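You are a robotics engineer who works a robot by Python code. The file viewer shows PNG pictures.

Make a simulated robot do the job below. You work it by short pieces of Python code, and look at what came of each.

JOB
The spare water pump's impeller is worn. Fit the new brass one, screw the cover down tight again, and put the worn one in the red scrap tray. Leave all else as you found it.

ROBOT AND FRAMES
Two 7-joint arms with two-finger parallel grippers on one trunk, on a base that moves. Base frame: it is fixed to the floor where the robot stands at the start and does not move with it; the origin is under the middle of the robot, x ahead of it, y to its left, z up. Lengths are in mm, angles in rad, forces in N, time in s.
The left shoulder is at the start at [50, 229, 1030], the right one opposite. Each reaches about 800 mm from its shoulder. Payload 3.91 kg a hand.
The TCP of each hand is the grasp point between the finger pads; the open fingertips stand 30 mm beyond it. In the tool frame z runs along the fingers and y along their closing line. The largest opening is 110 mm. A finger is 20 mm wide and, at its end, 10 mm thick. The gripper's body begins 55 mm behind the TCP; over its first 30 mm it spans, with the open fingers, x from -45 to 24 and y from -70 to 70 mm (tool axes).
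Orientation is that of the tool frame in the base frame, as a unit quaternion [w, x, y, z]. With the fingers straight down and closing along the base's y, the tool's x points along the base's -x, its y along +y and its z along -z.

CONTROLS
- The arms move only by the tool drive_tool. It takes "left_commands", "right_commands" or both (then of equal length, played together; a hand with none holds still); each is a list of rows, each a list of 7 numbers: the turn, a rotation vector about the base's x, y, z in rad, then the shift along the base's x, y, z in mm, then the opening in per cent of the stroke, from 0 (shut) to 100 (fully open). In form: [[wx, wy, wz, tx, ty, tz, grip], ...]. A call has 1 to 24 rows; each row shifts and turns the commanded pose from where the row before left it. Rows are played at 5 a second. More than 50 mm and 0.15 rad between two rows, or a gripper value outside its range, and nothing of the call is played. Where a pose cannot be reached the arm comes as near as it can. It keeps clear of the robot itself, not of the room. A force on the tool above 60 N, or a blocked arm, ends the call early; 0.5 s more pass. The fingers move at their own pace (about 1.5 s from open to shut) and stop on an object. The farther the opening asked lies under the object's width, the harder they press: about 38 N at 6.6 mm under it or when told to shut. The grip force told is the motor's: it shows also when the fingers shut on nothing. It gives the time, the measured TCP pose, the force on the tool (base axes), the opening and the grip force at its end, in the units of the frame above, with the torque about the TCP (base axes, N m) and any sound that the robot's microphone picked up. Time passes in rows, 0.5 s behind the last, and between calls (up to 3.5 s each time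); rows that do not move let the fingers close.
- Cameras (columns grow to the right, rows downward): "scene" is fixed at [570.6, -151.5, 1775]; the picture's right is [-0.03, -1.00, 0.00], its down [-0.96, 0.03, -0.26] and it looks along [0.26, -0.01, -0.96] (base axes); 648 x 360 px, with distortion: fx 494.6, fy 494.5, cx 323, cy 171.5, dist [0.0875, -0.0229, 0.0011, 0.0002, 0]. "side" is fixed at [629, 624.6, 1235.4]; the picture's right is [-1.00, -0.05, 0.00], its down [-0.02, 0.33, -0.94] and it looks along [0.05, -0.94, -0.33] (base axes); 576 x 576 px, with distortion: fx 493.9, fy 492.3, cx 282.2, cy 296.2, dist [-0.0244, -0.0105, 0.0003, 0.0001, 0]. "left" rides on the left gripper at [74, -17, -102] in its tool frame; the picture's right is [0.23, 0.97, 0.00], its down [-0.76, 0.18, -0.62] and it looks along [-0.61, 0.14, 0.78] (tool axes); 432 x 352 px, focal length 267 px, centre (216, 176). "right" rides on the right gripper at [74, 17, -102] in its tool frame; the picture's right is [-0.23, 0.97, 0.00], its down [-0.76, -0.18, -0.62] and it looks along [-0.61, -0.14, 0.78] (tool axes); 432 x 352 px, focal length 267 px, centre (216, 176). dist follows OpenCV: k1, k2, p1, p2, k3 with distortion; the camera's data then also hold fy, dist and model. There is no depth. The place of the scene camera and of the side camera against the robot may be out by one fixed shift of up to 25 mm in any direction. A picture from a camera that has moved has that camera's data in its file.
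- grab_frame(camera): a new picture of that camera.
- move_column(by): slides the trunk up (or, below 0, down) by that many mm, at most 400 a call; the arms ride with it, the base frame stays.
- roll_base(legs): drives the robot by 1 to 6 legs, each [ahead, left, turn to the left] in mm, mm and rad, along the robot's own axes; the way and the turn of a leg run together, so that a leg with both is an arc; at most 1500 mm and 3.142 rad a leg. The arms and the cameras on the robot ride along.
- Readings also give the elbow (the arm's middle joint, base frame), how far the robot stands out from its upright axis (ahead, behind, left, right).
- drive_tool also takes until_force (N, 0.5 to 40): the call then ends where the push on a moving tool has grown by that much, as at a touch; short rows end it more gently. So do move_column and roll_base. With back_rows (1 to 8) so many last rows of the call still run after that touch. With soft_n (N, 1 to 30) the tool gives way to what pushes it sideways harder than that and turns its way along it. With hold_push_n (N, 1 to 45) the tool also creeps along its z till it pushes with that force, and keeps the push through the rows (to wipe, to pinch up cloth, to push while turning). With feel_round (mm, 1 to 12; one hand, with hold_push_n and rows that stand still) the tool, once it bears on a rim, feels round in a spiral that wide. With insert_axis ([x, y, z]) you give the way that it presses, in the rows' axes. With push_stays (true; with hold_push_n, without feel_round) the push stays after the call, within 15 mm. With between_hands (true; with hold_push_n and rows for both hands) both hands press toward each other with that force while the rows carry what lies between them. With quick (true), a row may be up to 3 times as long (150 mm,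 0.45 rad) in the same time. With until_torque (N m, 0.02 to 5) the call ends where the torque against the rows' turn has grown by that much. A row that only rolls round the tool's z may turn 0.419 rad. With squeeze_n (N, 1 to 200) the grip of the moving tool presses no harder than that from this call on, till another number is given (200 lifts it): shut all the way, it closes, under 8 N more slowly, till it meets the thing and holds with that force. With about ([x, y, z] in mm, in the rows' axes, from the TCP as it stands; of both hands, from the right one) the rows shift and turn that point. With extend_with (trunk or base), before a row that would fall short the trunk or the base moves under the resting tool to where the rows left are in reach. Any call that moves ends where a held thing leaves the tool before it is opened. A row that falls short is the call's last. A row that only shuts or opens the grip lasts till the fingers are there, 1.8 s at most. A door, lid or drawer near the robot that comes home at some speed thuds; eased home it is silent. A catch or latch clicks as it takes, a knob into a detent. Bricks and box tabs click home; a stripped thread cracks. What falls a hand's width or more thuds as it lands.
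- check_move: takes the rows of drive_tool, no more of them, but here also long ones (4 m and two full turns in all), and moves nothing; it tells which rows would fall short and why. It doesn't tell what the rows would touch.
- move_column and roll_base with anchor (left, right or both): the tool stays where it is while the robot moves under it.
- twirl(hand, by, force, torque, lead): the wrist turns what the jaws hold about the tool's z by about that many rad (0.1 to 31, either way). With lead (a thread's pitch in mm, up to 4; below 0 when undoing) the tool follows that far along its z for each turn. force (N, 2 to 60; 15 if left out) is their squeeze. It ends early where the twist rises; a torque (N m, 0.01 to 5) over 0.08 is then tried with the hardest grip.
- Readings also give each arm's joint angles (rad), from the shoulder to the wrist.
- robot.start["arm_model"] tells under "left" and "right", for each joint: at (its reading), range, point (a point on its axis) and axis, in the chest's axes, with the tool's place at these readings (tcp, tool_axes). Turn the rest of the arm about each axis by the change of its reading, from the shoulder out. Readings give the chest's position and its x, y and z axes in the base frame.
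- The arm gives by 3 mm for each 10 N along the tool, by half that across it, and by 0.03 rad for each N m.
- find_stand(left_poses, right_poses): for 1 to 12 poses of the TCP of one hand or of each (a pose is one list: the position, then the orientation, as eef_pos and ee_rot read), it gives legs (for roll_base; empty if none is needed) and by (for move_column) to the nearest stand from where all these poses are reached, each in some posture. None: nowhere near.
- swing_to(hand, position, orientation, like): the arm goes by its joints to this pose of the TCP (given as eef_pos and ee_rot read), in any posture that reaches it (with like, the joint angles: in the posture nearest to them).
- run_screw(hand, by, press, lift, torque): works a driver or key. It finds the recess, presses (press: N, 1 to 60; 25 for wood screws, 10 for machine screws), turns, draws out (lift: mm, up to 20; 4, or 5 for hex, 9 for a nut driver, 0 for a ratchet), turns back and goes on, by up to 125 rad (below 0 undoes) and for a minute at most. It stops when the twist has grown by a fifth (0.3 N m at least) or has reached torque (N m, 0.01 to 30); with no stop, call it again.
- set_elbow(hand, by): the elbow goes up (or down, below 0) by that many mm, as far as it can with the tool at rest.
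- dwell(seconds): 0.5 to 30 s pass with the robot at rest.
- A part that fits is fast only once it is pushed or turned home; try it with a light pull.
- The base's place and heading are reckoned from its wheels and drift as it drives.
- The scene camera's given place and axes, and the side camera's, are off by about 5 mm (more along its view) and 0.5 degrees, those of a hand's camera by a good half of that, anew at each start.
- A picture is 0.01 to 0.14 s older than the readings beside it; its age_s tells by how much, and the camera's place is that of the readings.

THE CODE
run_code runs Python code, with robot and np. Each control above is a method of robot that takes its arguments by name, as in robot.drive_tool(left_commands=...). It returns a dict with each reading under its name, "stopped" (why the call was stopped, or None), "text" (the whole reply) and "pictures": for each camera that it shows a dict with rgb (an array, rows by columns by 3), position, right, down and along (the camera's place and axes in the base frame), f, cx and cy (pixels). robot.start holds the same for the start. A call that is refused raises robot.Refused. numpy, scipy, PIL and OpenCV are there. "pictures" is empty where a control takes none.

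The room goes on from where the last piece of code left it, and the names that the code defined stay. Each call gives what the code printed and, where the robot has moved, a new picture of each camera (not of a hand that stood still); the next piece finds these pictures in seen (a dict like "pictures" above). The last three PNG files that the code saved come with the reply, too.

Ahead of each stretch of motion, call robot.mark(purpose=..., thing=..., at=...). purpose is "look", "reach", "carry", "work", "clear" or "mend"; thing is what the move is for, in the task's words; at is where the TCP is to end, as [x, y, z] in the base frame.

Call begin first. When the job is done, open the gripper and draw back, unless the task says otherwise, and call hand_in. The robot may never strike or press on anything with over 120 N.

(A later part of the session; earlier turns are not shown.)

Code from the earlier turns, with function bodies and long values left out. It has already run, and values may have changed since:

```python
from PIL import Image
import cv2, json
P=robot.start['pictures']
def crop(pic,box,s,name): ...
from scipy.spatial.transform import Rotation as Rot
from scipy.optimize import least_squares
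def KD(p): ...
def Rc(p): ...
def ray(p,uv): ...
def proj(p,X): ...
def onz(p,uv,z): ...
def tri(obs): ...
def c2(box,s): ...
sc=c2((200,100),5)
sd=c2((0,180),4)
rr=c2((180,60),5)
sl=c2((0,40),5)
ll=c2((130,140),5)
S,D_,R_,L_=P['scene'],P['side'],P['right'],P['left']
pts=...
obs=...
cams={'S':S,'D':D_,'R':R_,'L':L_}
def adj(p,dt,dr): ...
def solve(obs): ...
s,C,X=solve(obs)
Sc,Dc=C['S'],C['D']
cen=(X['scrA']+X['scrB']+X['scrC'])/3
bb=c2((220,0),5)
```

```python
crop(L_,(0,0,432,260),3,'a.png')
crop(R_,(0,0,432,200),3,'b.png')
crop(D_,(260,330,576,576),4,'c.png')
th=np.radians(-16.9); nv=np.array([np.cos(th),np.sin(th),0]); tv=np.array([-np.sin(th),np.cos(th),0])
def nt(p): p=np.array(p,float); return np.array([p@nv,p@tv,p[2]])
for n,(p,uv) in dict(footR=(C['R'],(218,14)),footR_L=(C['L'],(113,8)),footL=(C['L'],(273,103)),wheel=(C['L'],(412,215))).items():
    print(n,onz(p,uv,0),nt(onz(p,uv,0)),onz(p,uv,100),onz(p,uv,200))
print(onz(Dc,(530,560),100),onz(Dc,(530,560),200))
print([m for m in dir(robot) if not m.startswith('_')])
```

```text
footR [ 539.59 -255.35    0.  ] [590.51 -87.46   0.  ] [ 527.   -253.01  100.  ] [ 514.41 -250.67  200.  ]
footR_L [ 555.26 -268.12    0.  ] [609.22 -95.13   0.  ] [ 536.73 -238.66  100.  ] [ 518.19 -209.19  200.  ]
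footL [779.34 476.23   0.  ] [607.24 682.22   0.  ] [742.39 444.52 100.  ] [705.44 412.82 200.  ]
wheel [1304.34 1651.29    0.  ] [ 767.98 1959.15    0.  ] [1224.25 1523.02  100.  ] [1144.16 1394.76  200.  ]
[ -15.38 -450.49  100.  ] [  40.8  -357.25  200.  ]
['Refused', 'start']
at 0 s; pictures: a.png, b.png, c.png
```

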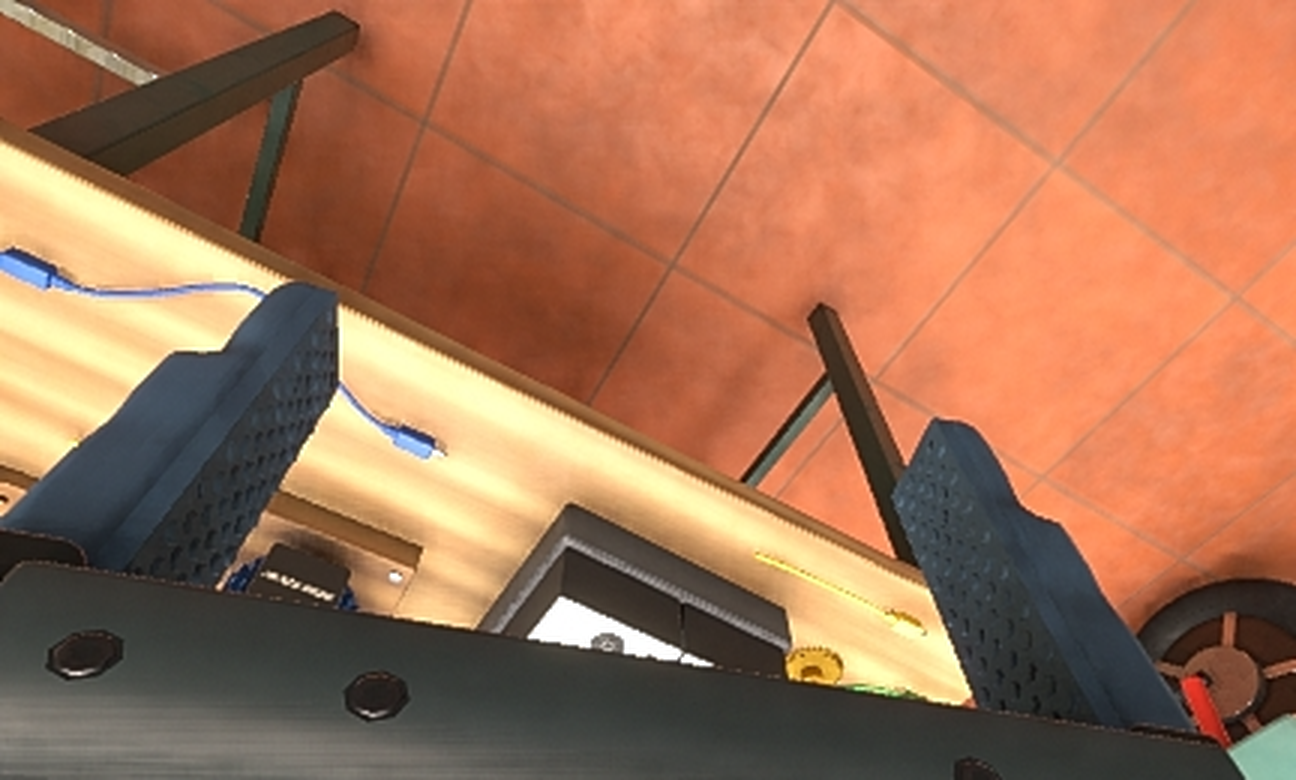

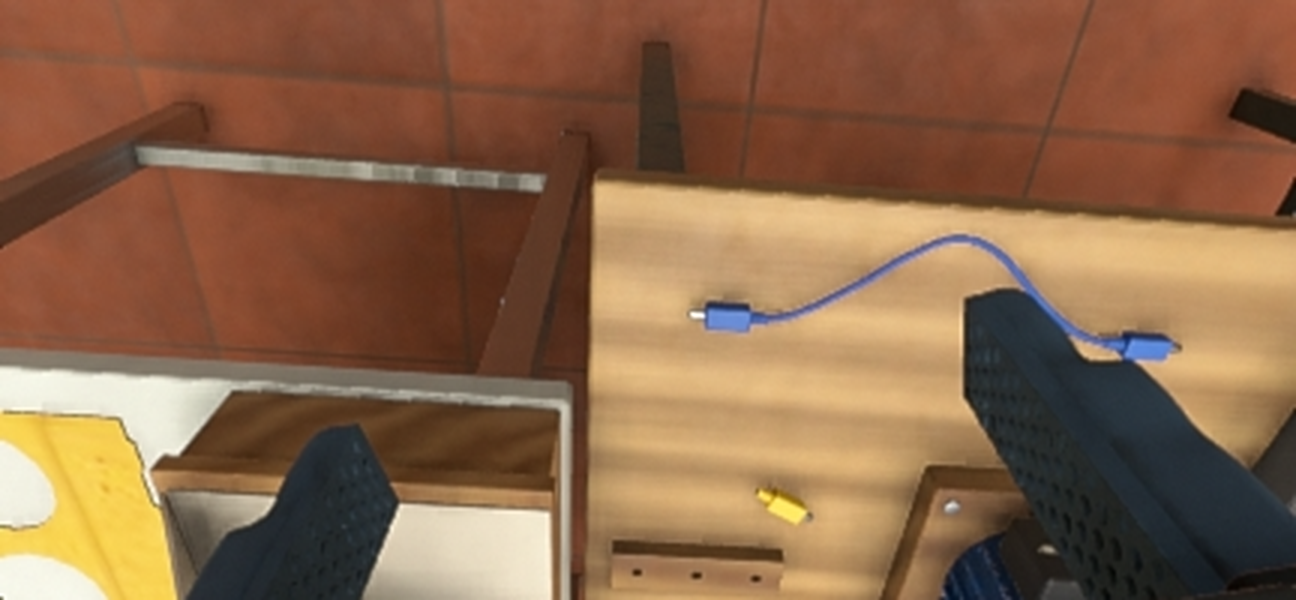

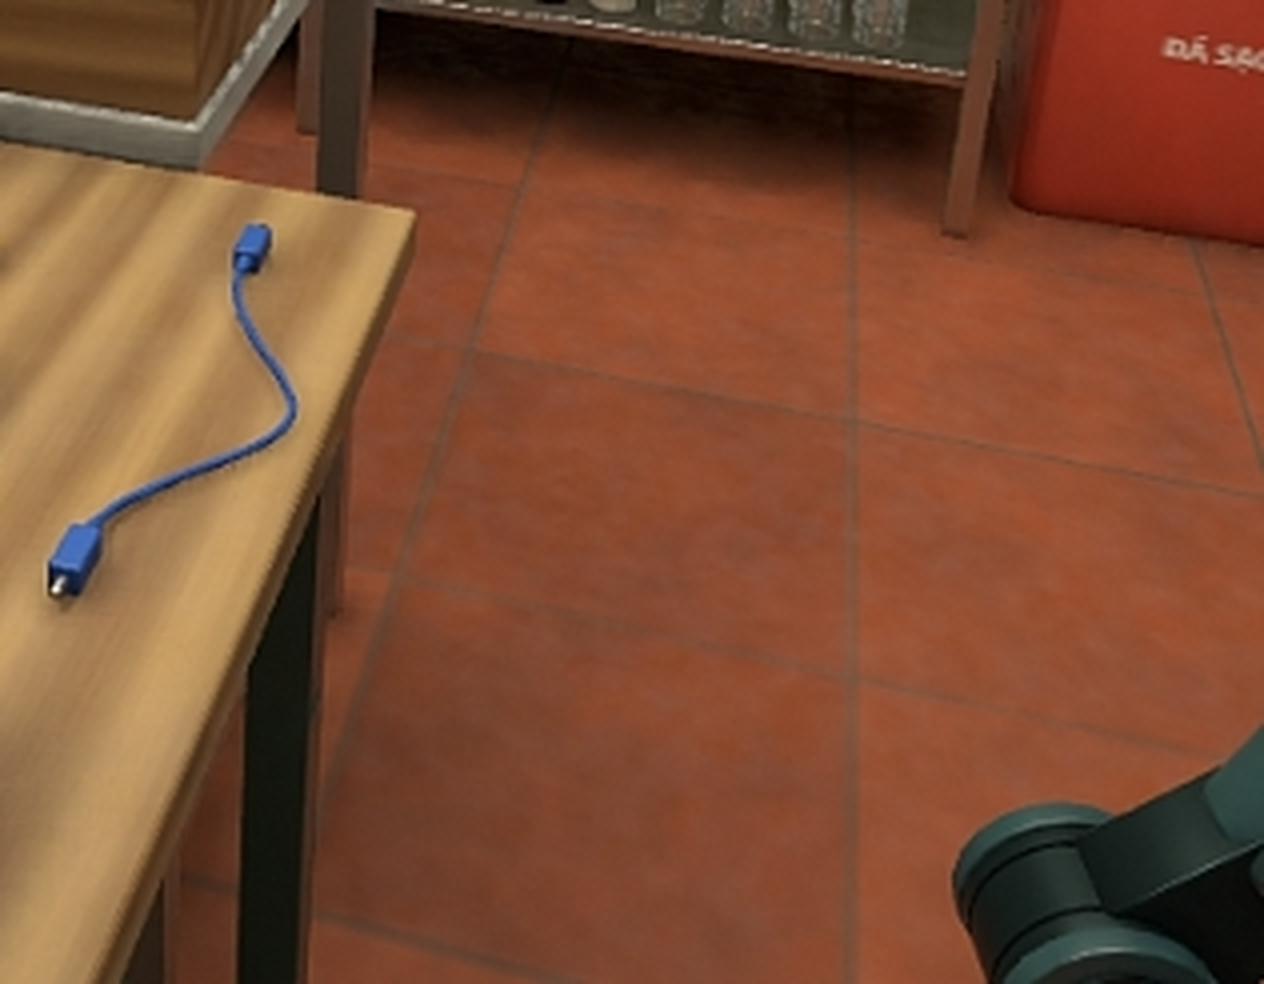

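```python
crop(D_,(360,0,576,320),4,'a.png')
AM=robot.start['arm_model']
def fk(h,q,full=False):
    m=AM[h]; R=np.eye(3); t=np.zeros(3); pts=[];axs=[]
    for i in range(7):
        a=np.array(m['axis'][i]);a=a/np.linalg.norm(a); p=np.array(m['point'][i])
        pts.append(R@p+t); axs.append(R@a)
        Ri=Rot.from_rotvec(a*(q[i]-m['at'][i])).as_matrix()
        t=R@(p-Ri@p)+t; R=R@Ri
    T=R@np.array(m['tcp'])+t; O=R@np.array(m['tool_axes']).T
    return (T,O,np.array(pts),np.array(axs)) if full else (T,O)
for h in('left','right'):
    T,O,pp,ax=fk(h,AM[h]['at'],True); print(T,np.linalg.norm(pp[3]-pp[1]),np.linalg.norm(pp[5]-pp[3]),np.linalg.norm(T-pp[5]))
    q=np.array(AM[h]['at']);q[3]=0.035; T,O,pp,ax=fk(h,q,True); print('max',np.linalg.norm(pp[5]-pp[1]))
for k in X: print(k,nt(X[k]))
for n,p in dict(butt=[957.5,-67.8,756],collar=[927,-166.8,756],tip=[895.5,-262.7,755],tray=[1041,308,770],imp=[821,351,747],bR=[902.85,-403.71,834.59],bT=[1029.78,-414.5,1059.09],rail=[1007.32,-65.84,742]).items(): print(n,nt(p))
for uv in [(498,550),(520,531),(540,537),(576,515)]:
    o,d=ray(Dc,uv)
    print(uv,[o+d*(y-o[1])/d[1] for y in(-60,0,60)])
for n,uv in dict(a=(137,182),b=(315,190),c=(330,292),d=(310,358)).items(): 
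    o,d=ray(Dc,uv); print(n,[nt(o+d*(t-o@tv)/(d@tv)) for t in (-150,-250,-330)])
print(nt(tri([(Dc,(315,190)),(Sc,(477,263))])[0]),tri([(Dc,(315,190)),(Sc,(477,263))])[1])
print(nt(tri([(Dc,(308,320)),(Sc,(410,277))])[0]),tri([(Dc,(308,320)),(Sc,(410,277))])[1])
```

```text
[402.7 107.2  83.7] 310.58620381465755 300.68596575164594 190.00010526312875
max 610.5673132503728
[ 465.5 -245.    42. ] 310.6358318030938 300.6461042488327 190.00013157890183
max 610.5785822748146
scrA [835.1  161.74 908.93]
scrB [765.28 202.4  909.21]
scrC [764.72 121.14 909.81]
knob [787.85 161.08 923.55]
boltNL [730.85 219.01 773.32]
boltNR [730.35 104.18 772.48]
boltFR [844.95 103.42 773.67]
h1 [812.04  -5.66 757.  ]
h2 [811.85 -47.54 757.46]
h3 [811.75 -89.08 757.32]
yplug [761.8   23.57 748.13]
blue [625.99 212.39 749.24]
yend [595.75 455.63 744.1 ]
bat2- [651.75 359.24 839.22]
bat1- [803.68 351.11 840.13]
bat2c [630.13 312.5  836.07]
imp [684.23 582.26 735.31]
blue2 [624.18 -69.41 749.14]
butt [935.86 213.48 756.  ]
collar [935.46 109.88 756.  ]
tip [933.19   8.97 755.  ]
tray [906.51 597.32 770.  ]
imp [683.51 574.51 747.  ]
bR [ 981.22 -123.81  834.59]
bT [1105.8   -97.24 1059.09]
rail [982.96 229.83 742.  ]
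(498, 550) [array([278.93, -60.  , 540.22]), array([309.76,   0.  , 602.64]), array([340.6 ,  60.  , 665.06])]
(520, 531) [array([248.48, -60.  , 583.69]), array([282.05,   0.  , 642.2 ]), array([315.63,  60.  , 700.71])]
(540, 537) [array([212.3 , -60.  , 571.34]), array([249.12,   0.  , 630.96]), array([285.95,  60.  , 690.58])]
(576, 515) [array([161.22, -60.  , 620.35]), array([202.64,   0.  , 675.57]), array([244.06,  60.  , 730.78])]
a [array([1074.04, -150.  , 1117.13]), array([1145.95, -250.  , 1104.28]), array([1203.48, -330.  , 1094.  ])]
b [array([ 677.2 , -150.  , 1116.44]), array([ 705.58, -250.  , 1103.52]), array([ 728.29, -330.  , 1093.18])]
c [array([ 641.44, -150.  ,  916.37]), array([ 665.9, -250. ,  881.5]), array([ 685.47, -330.  ,  853.61])]
d [array([ 679.96, -150.  ,  763.32]), array([ 708.65, -250.  ,  711.67]), array([ 731.6 , -330.  ,  670.34])]
[ 689.17 -180.35 1112.67] [3.2, 3.2]
[ 679.58 -138.37  854.87] [2.9, 2.9]
at 0 s; pictures: a.png
```

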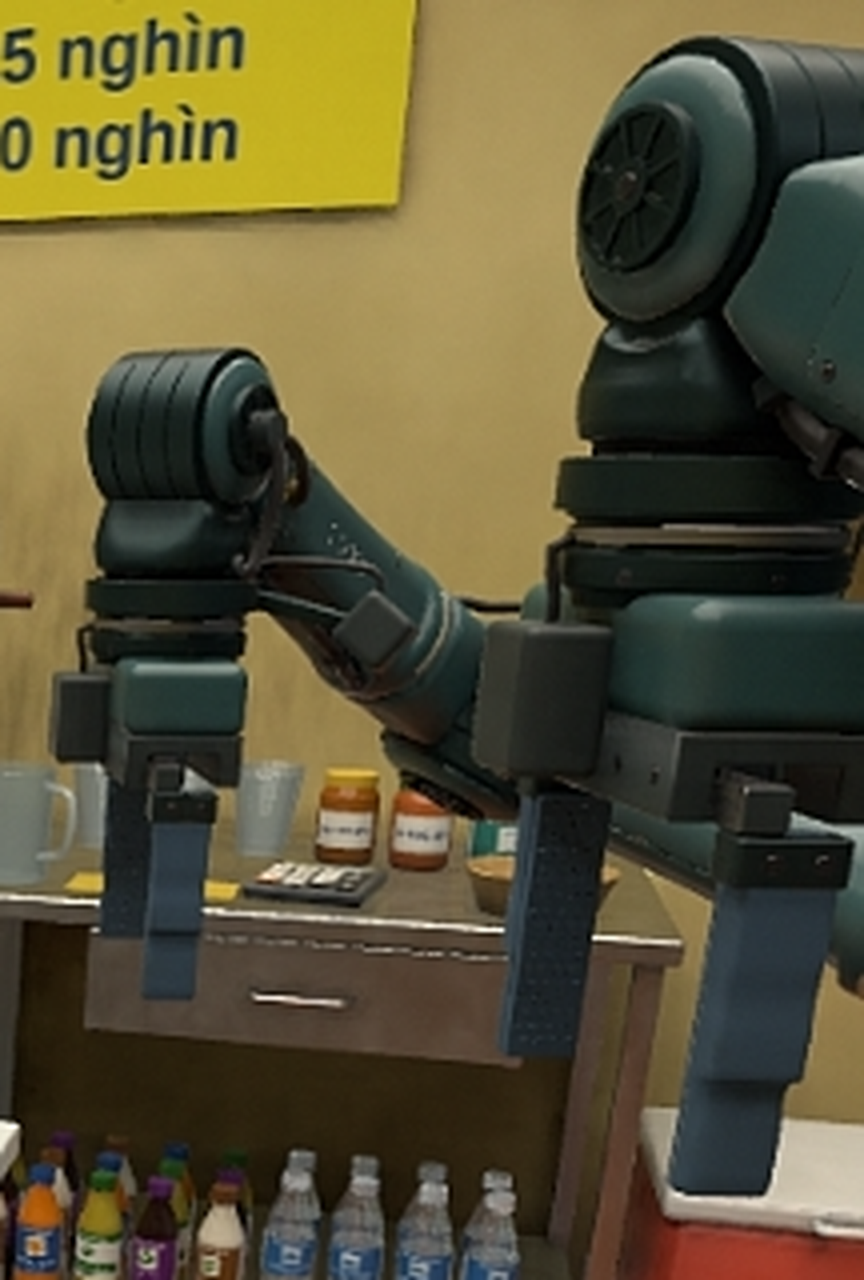

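```python
crop(S,(385,200,545,330),7,'a.png')
def pose(r,h): 
    q=r[h+'_ee_rot']; return np.array(r[h+'_eef_pos'],float),Rot.from_quat([q[1],q[2],q[3],q[0]]).as_matrix()
def overlay(pic,cam,box,s,pts,name,lines=()):
    im=np.array(Image.fromarray(pic['rgb']).crop(box).resize((int((box[2]-box[0])*s),int((box[3]-box[1])*s)),Image.BICUBIC))
    f=lambda X:tuple(((proj(cam,X)+.5-box[:2])*s).round().astype(int))
    for X_ in pts: cv2.circle(im,f(X_),2,(255,0,255),-1)
    for ln in lines:
        for a,b in zip(ln[:-1],ln[1:]): cv2.line(im,f(a),f(b),(0,255,0),1,cv2.LINE_AA)
    Image.fromarray(im).save(name)
lines=[]
for h in('left','right'):
    p,R=pose(robot.start,h)
    for y in(50,):
        lines.append([p+R@np.array(v) for v in[(24,y,-55),(-24,y,-55),(-24,-y,-55),(24,-y,-55),(24,y,-55)]])
    for y in(55,-55):
        lines.append([p+R@np.array(v) for v in[(10,y,30),(-10,y,30),(-10,y,-55),(10,y,-55),(10,y,30)]])
overlay(D_,Dc,(370,130,576,320),6,[],'b.png',lines)
crop(R_,(20,110,230,240),6,'c.png')
```

```text
at 0 s; pictures: a.png, b.png, c.png
```

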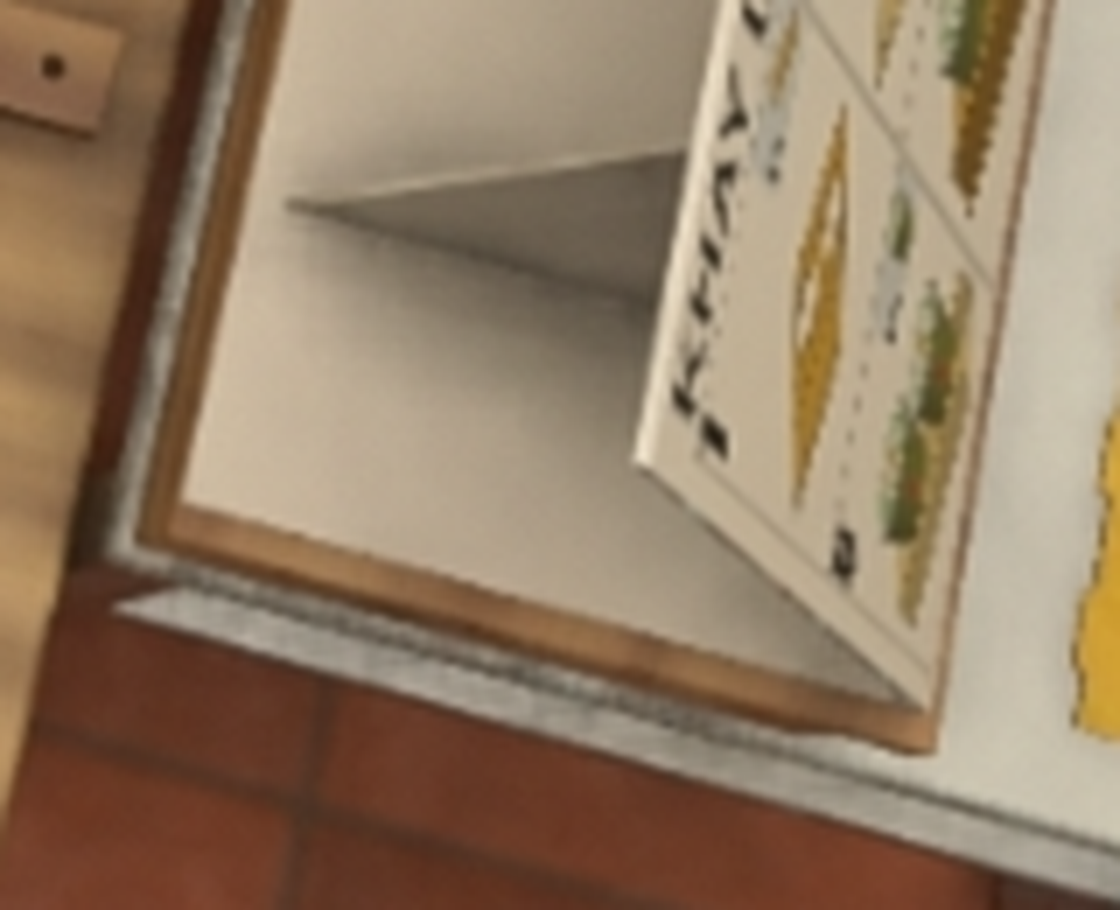

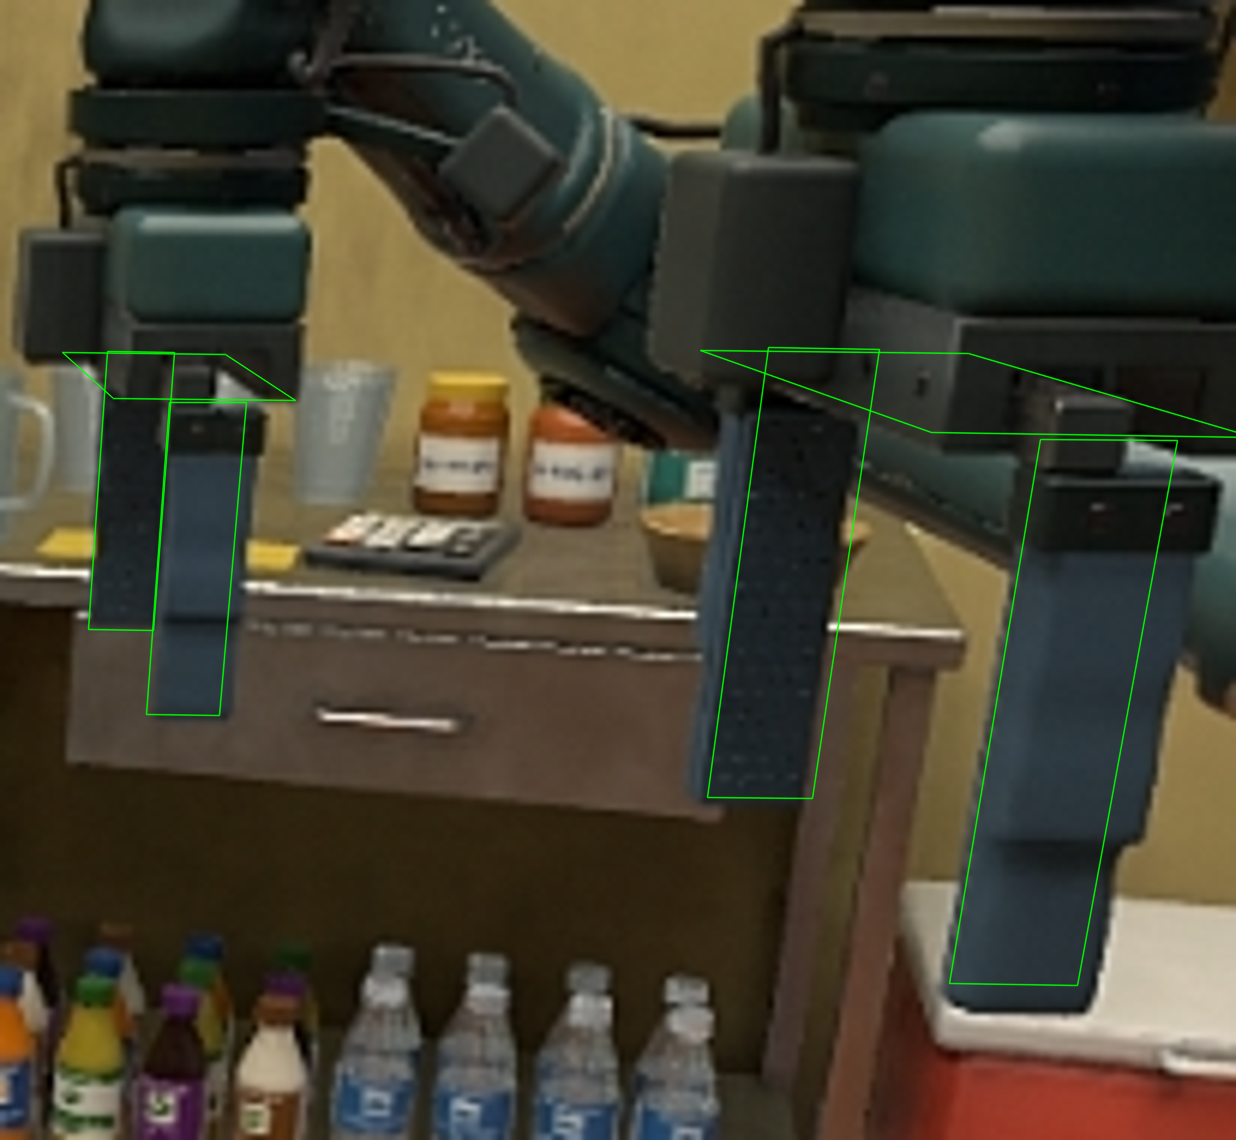

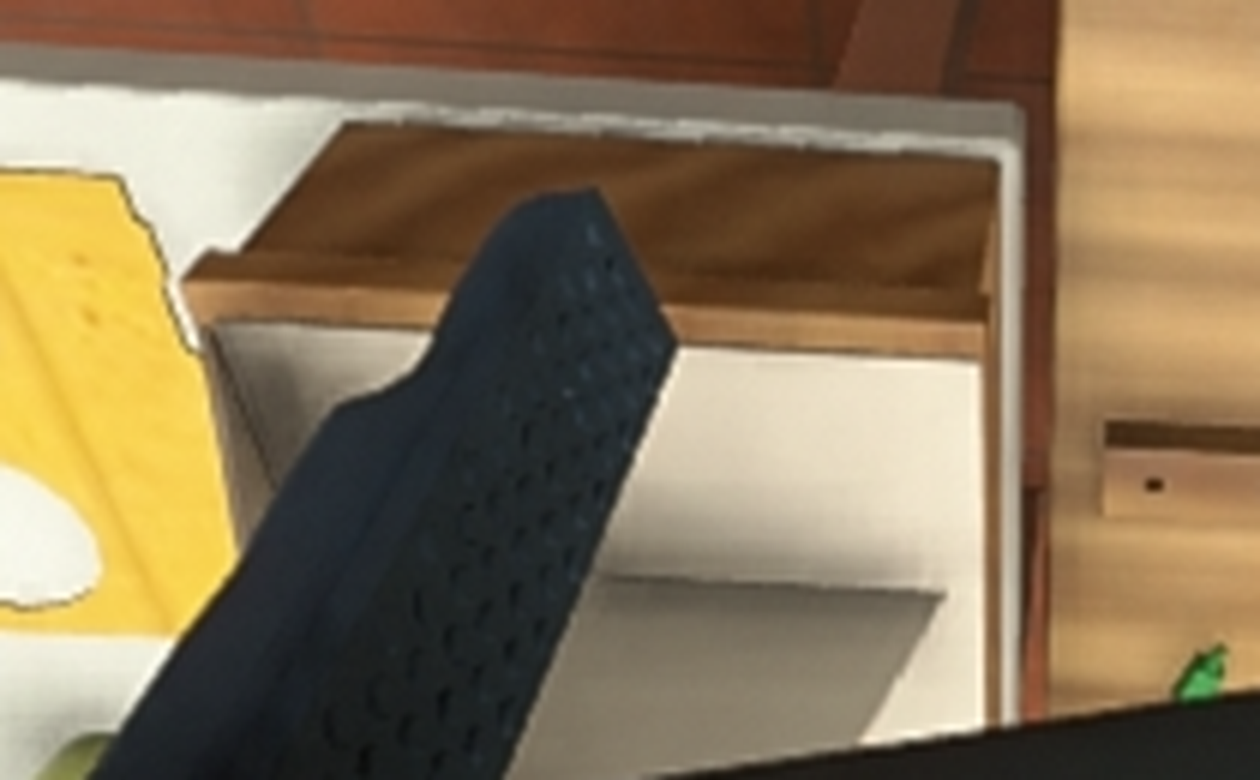

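```python
a7=c2((385,200),7); r6=c2((20,110),6)
for n,o in dict(boxc=[(Sc,a7(181,503)),(C['R'],r6(981,361))],gus=[(Sc,a7(286,205)),(C['R'],r6(944,595))],bb=[(Sc,a7(925,709)),(C['R'],r6(200,325))],tab=[(Sc,a7(108,553)),(C['R'],r6(1018,145))]).items():
    p,e=tri(o); print(n,nt(p),e)
print('gusset top',nt(tri([(Sc,a7(690,150)),(Dc,sd(1118,136))])[0]))
RN=np.array([nv,tv,[0,0,1]]).T   # table frame -> base frame
def W(p): return RN@np.array(p,float)
def ori(z,x):
    z=np.array(z,float);z/=np.linalg.norm(z);x=np.array(x,float);x=x-z*(x@z);x/=np.linalg.norm(x)
    return np.array([x,np.cross(z,x),z]).T
def quat(R): q=Rot.from_matrix(R).as_quat(); return [float(q[3]),float(q[0]),float(q[1]),float(q[2])]
def down(yaw): # yaw of tool about vertical, 0 = camera on the robot's side in the table frame
    return RN@Rot.from_euler('z',yaw).as_matrix()@np.diag([-1.,1,-1])
def ik(h,p,R,q0,chest):
    cp,cR=chest; pl=cR.T@(np.array(p)-cp); Rl=cR.T@R; lo,hi=np.array(AM[h]['range']).T; q0=np.clip(q0,lo+1e-3,hi-1e-3)
    def res(q):
        T,O=fk(h,q); return np.r_[(T-pl),300*Rot.from_matrix(O@Rl.T).as_rotvec(),0.3*(q-q0)]
    s=least_squares(res,q0,bounds=(lo,hi)); T,O,pp,ax=fk(h,s.x,True)
    return s.x,np.linalg.norm(s.fun[:6]),cR@pp[3]+cp
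def chest_at(n,t,hd,z): return W([n,t,z]),RN@Rot.from_euler('z',hd).as_matrix()
Rpick=RN@ori([np.tan(np.radians(14)),np.tan(np.radians(22)),-1],[0,-1,0])
tests=[('left',[835,162,1075],down(0)),('left',[765,121,1075],down(0)),('left',[765,202,1075],down(0)),
('right',[835,162,940],down(0)),('right',[765,202,940],down(0)),('right',[812,-89,788],down(0)),('right',[812,-6,788],down(0)),('right',[690,-10,788],down(0))]
ch=chest_at(310,200,0,1150)
for h,p,R in tests+[('right',[931,115,775],Rpick)]:
    q,e,el=ik(h,W(p),R,np.array(AM[h]['at']),ch); print(h,p,q,round(e,1),nt(el))
fs=robot.find_stand(left_poses=[list(W(p))+quat(R) for h,p,R in tests if h=='left'],right_poses=[list(W(p))+quat(R) for h,p,R in tests+[('right',[931,115,775],Rpick)] if h=='right'])
print(fs)
```

```text
boxc [ 686.78 -138.09  854.07] [0.3, 0.3]
gus [ 769.84 -148.91  855.1 ] [1.0, 1.0]
bb [ 687.09 -328.91  855.48] [0.8, 0.8]
tab [ 677.91 -135.73  760.67] [0.8, 0.8]
gusset top [ 763.4  -191.55 1059.86]
left [835, 162, 1075] [ 1.8  -0.02 -1.56  0.98 -1.38  1.7  -2.13] 0.0 [ 661.18  403.51 1221.45]
left [765, 121, 1075] [ 1.82 -0.03 -1.53  1.23 -1.34  1.68 -1.87] 0.0 [ 659.45  400.05 1227.16]
left [765, 202, 1075] [ 1.8   0.23 -1.51  1.48 -1.35  1.7  -1.87] 0.0 [ 657.85  479.68 1221.97]
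right [835, 162, 940] [ 1.56  0.25 -1.62  1.29 -1.57  1.52 -2.1 ] 0.0 [ 665.36  -85.8  1145.27]
right [765, 202, 940] [ 1.55  0.23 -1.61  1.54 -1.59  1.53 -1.84] 0.0 [ 666.09  -81.62 1143.92]
right [812, -89, 788] [ 1.31  0.82 -1.73  1.43 -1.71  1.2  -2.49] 0.0 [ 577.74 -241.8  1088.36]
right [812, -6, 788] [ 1.3   0.66 -1.72  1.44 -1.75  1.24 -2.31] 0.0 [ 607.94 -202.25 1079.25]
right [690, -10, 788] [ 1.26  0.9  -1.77  1.96 -1.94  1.24 -1.99] 0.0 [ 557.17 -259.08 1081.59]
right [931, 115, 775] [ 1.65  0.21 -2.57  1.32 -1.99  0.11 -3.  ] 79.6 [ 666.    -82.1  1156.32]
{'stopped': None, 'text': 'legs: [[450.0, 75.0, 0.0], [0.0, 0.0, -0.262]]\nby: 0.0', 'legs': [[450.0, 75.0, 0.0], [0.0, 0.0, -0.262]], 'by': 0.0, 'pictures': {}}
at 0 s; pictures: scene, side
```

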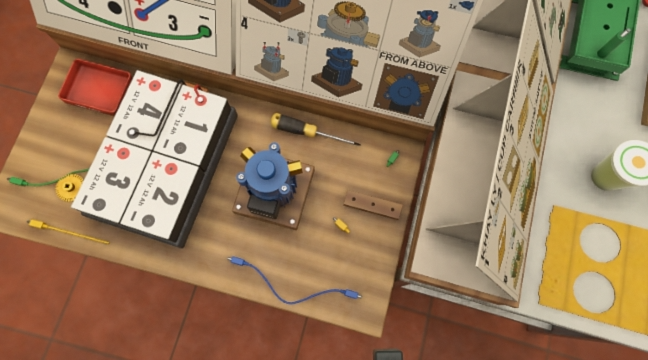

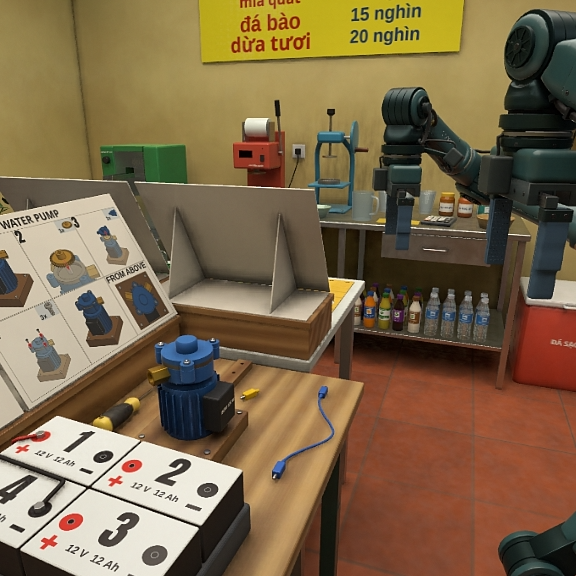

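```python
from scipy.spatial.transform import Slerp
from scipy.interpolate import PchipInterpolator
last=robot.start; LOG=[]
def keep(r,show=True,hands=('left','right')):
    global last
    if 'left_eef_pos' in r: last=r
    LOG.append(r)
    if show:
        print('t',r.get('clock'),'stopped:',r['stopped'])
        for h in hands:
            p,R=pose(r,h); print(' ',h,'nt',nt(p),'z',np.round(RN.T@R[:,2],3).tolist(),'x',np.round(RN.T@R[:,0],3).tolist(),'F',r[h+'_contact_force'],'T',r[h+'_ft_torque'],'open',r[h+'_opening'],r[h+'_finger_force'],'elb',nt(r[h+'_elbow']).round(),'q',np.round(r[h+'_joint angles'],2))
        known=('left_','right_','clock','trunk travel','robot x','stands out','chest ')
        ex=[l for l in r['text'].split('\n') if not l.startswith(known)]
        if ex: print('  |',' | '.join(ex))
    return r
robot.mark(purpose='reach',thing='screwdriver',at=W([931,115,775]).tolist())
r=keep(robot.move_column(by=130)); print(r['text'])
```

```text
t 2.2 stopped: None
  left nt [ 354.43  219.72 1242.4 ] z [-0.002, -0.001, -1.0] x [-0.956, -0.293, 0.002] F [-0.7, -1.1, 0.1] T [0.01, 0.01, 0.01] open 109.9 0.1 elb [ 184.  425. 1299.] q [ 2.06  0.48 -1.33  1.56 -1.1   2.01 -1.9 ]
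  right nt [ 517.11  -98.64 1200.3 ] z [0.0, 0.0, -1.0] x [-0.958, -0.287, 0.0] F [0.0, 0.2, -0.5] T [-0.02, 0.0, 0.01] open 110.2 0.0 elb [ 381. -334. 1260.] q [ 1.98  0.76 -1.43  1.49 -1.28  2.01 -2.32]
clock: 2.2
left_eef_pos: [403.0, 107.2, 1242.4]
left_ee_rot: [-0.001, -0.001, 1.0, 0.0]
left_contact_force: [-0.7, -1.1, 0.1]
left_ft_torque: [0.01, 0.01, 0.01]
left_opening: 109.9
left_finger_force: 0.1
left_joint angles: [2.058, 0.478, -1.33, 1.557, -1.1, 2.011, -1.901]
left_elbow: [300.1, 353.5, 1299.3]
right_eef_pos: [466.1, -244.7, 1200.3]
right_ee_rot: [0.0, 0.002, 1.0, 0.0]
right_contact_force: [0.0, 0.2, -0.5]
right_ft_torque: [-0.02, 0.0, 0.01]
right_opening: 110.2
right_finger_force: 0.0
right_joint angles: [1.984, 0.759, -1.426, 1.487, -1.283, 2.012, -2.323]
right_elbow: [267.4, -430.1, 1259.7]
trunk travel left (down, up): [-380.0, 123.0]
robot x, y, heading: [1.9, -1.5, -0.001]
stands out: [514.0, 295.0, 422.0, 494.0]
chest position: [0.8, 0.7, 1159.3]
chest axes: [[1.0, 0.0, -0.0002], [0.0, 1.0, 0.0], [0.0002, 0.0, 1.0]]
at 2 s; pictures: scene, right, left, side
```

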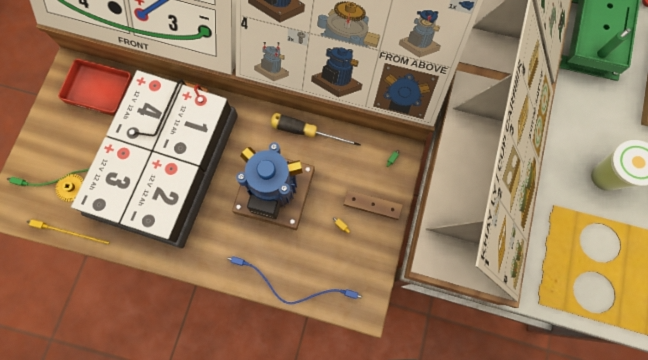

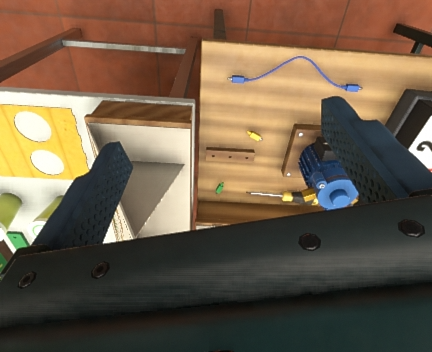

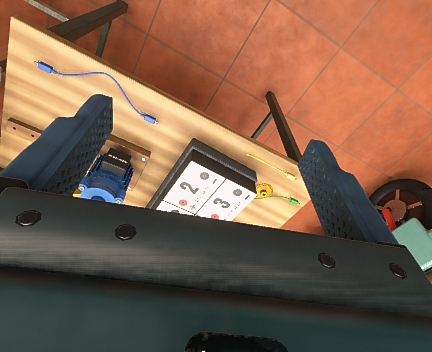

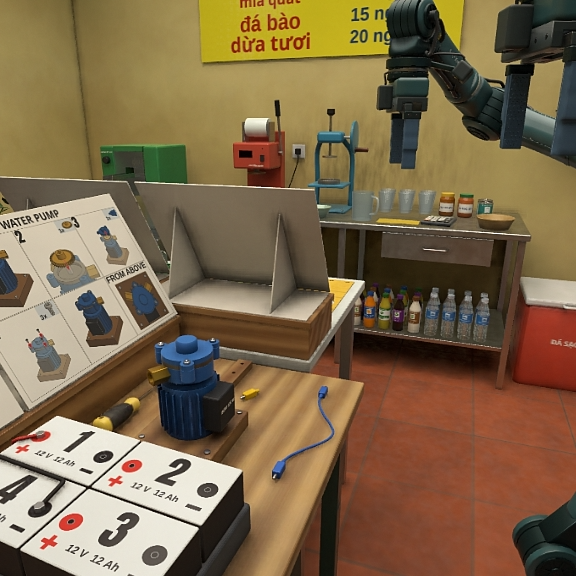

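```python
def leg_to(x,y,hd):
    x0,y0,h0=last['robot x, y, heading']; th=hd-h0
    d=Rot.from_euler('z',-h0).as_matrix()[:2,:2]@np.array([x-x0,y-y0])
    V=np.eye(2) if abs(th)<1e-4 else np.array([[np.sin(th),-(1-np.cos(th))],[1-np.cos(th),np.sin(th)]])/th
    a=np.linalg.solve(V,d); return [float(a[0]),float(a[1]),float(th)]
PIC1=dict(seen); R1=last
st=W([325,250,0]); lg=leg_to(st[0],st[1],np.radians(-21.9)); print(lg)
r=keep(robot.roll_base(legs=[lg])); print(r['robot x, y, heading'],nt(r['chest position']),r['chest axes'])
```

```text
[349.01551484052777, 217.56385464277173, -0.38122710618675815]
t 4.8 stopped: None
  left nt [ 734.47  329.02 1243.9 ] z [-0.0, 0.002, -1.0] x [-0.997, 0.077, 0.0] F [-0.7, 0.2, 0.4] T [-0.02, 0.03, -0.02] open 109.9 0.0 elb [ 651.  585. 1299.] q [ 2.06  0.48 -1.33  1.56 -1.1   2.01 -1.9 ]
  right nt [ 770.57  -27.48 1202.1 ] z [0.002, 0.0, -1.0] x [-0.997, 0.081, -0.002] F [-0.5, 0.3, 0.0] T [0.01, -0.02, 0.01] open 110.2 0.0 elb [ 559. -196. 1257.] q [ 1.98  0.76 -1.43  1.49 -1.28  2.01 -2.32]
[389.8, 144.9, -0.371] [ 326.46  252.61 1159.5 ] [[0.9313, -0.3642, 0.0006], [0.3642, 0.9313, 0.0003], [-0.0007, -0.0001, 1.0]]
at 5 s; pictures: scene, right, left, side
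```

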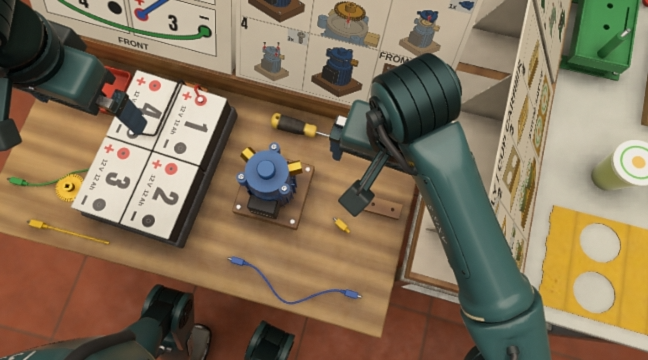

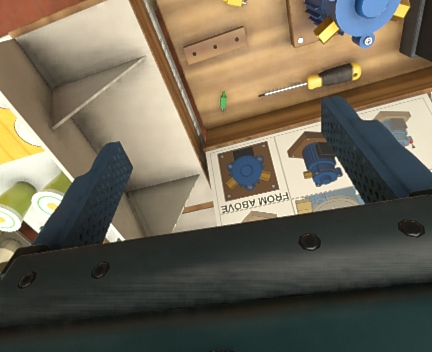

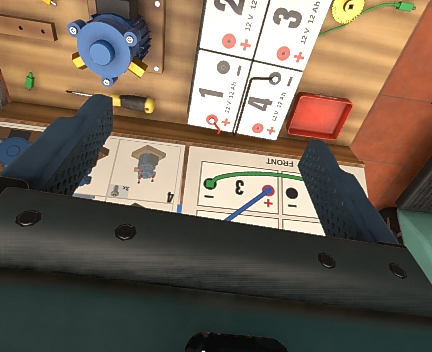

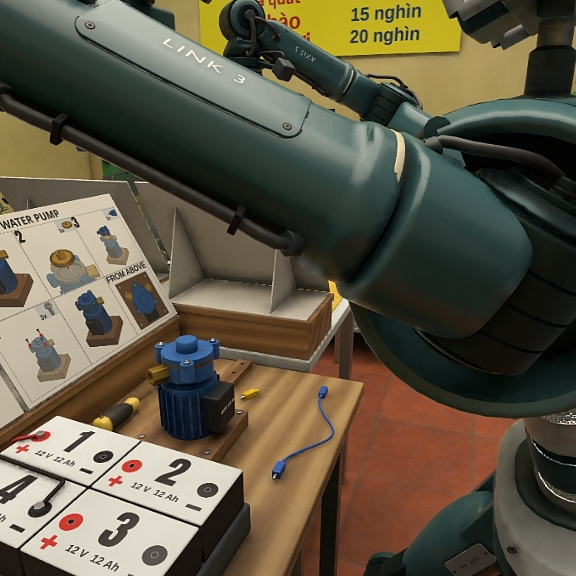

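```python
PIC2=dict(seen); R2=last
crop(PIC2['right'],(170,0,432,130),5,'a.png')
crop(PIC2['left'],(0,0,240,130),5,'b.png')
crop(PIC1['right'],(190,40,380,220),6,'c.png')
for k in('left','right'):
    for pic,r in((P[k],robot.start),(PIC1[k],R1),(PIC2[k],R2)):
        p,R=pose(r,k); print(k,R.T@(pic['position']-p),np.round(R.T@Rc(pic),4).T.tolist())
```

```text
left [  72.93  -15.85 -100.85] [[0.2245, 0.9745, 0.0012], [-0.7606, 0.176, -0.6249], [-0.6092, 0.1394, 0.7807]]
left [  74.04  -17.25 -102.35] [[0.227, 0.9739, 0.0008], [-0.7603, 0.1777, -0.6248], [-0.6087, 0.1412, 0.7808]]
left [  73.03  -16.05 -101.1 ] [[0.2272, 0.9738, 0.0028], [-0.761, 0.1794, -0.6235], [-0.6077, 0.1395, 0.7818]]
right [  73.87   17.1  -104.  ] [[-0.2258, 0.9742, -0.0007], [-0.7612, -0.1769, -0.624], [-0.608, -0.1404, 0.7814]]
right [  74.67   16.4  -102.7 ] [[-0.2252, 0.9743, -0.0003], [-0.7621, -0.1763, -0.623], [-0.607, -0.1401, 0.7822]]
right [  72.84   16.44 -102.44] [[-0.2257, 0.9742, -0.0006], [-0.762, -0.1769, -0.6229], [-0.607, -0.1401, 0.7823]]
at 5 s; pictures: a.png, b.png, c.png
```

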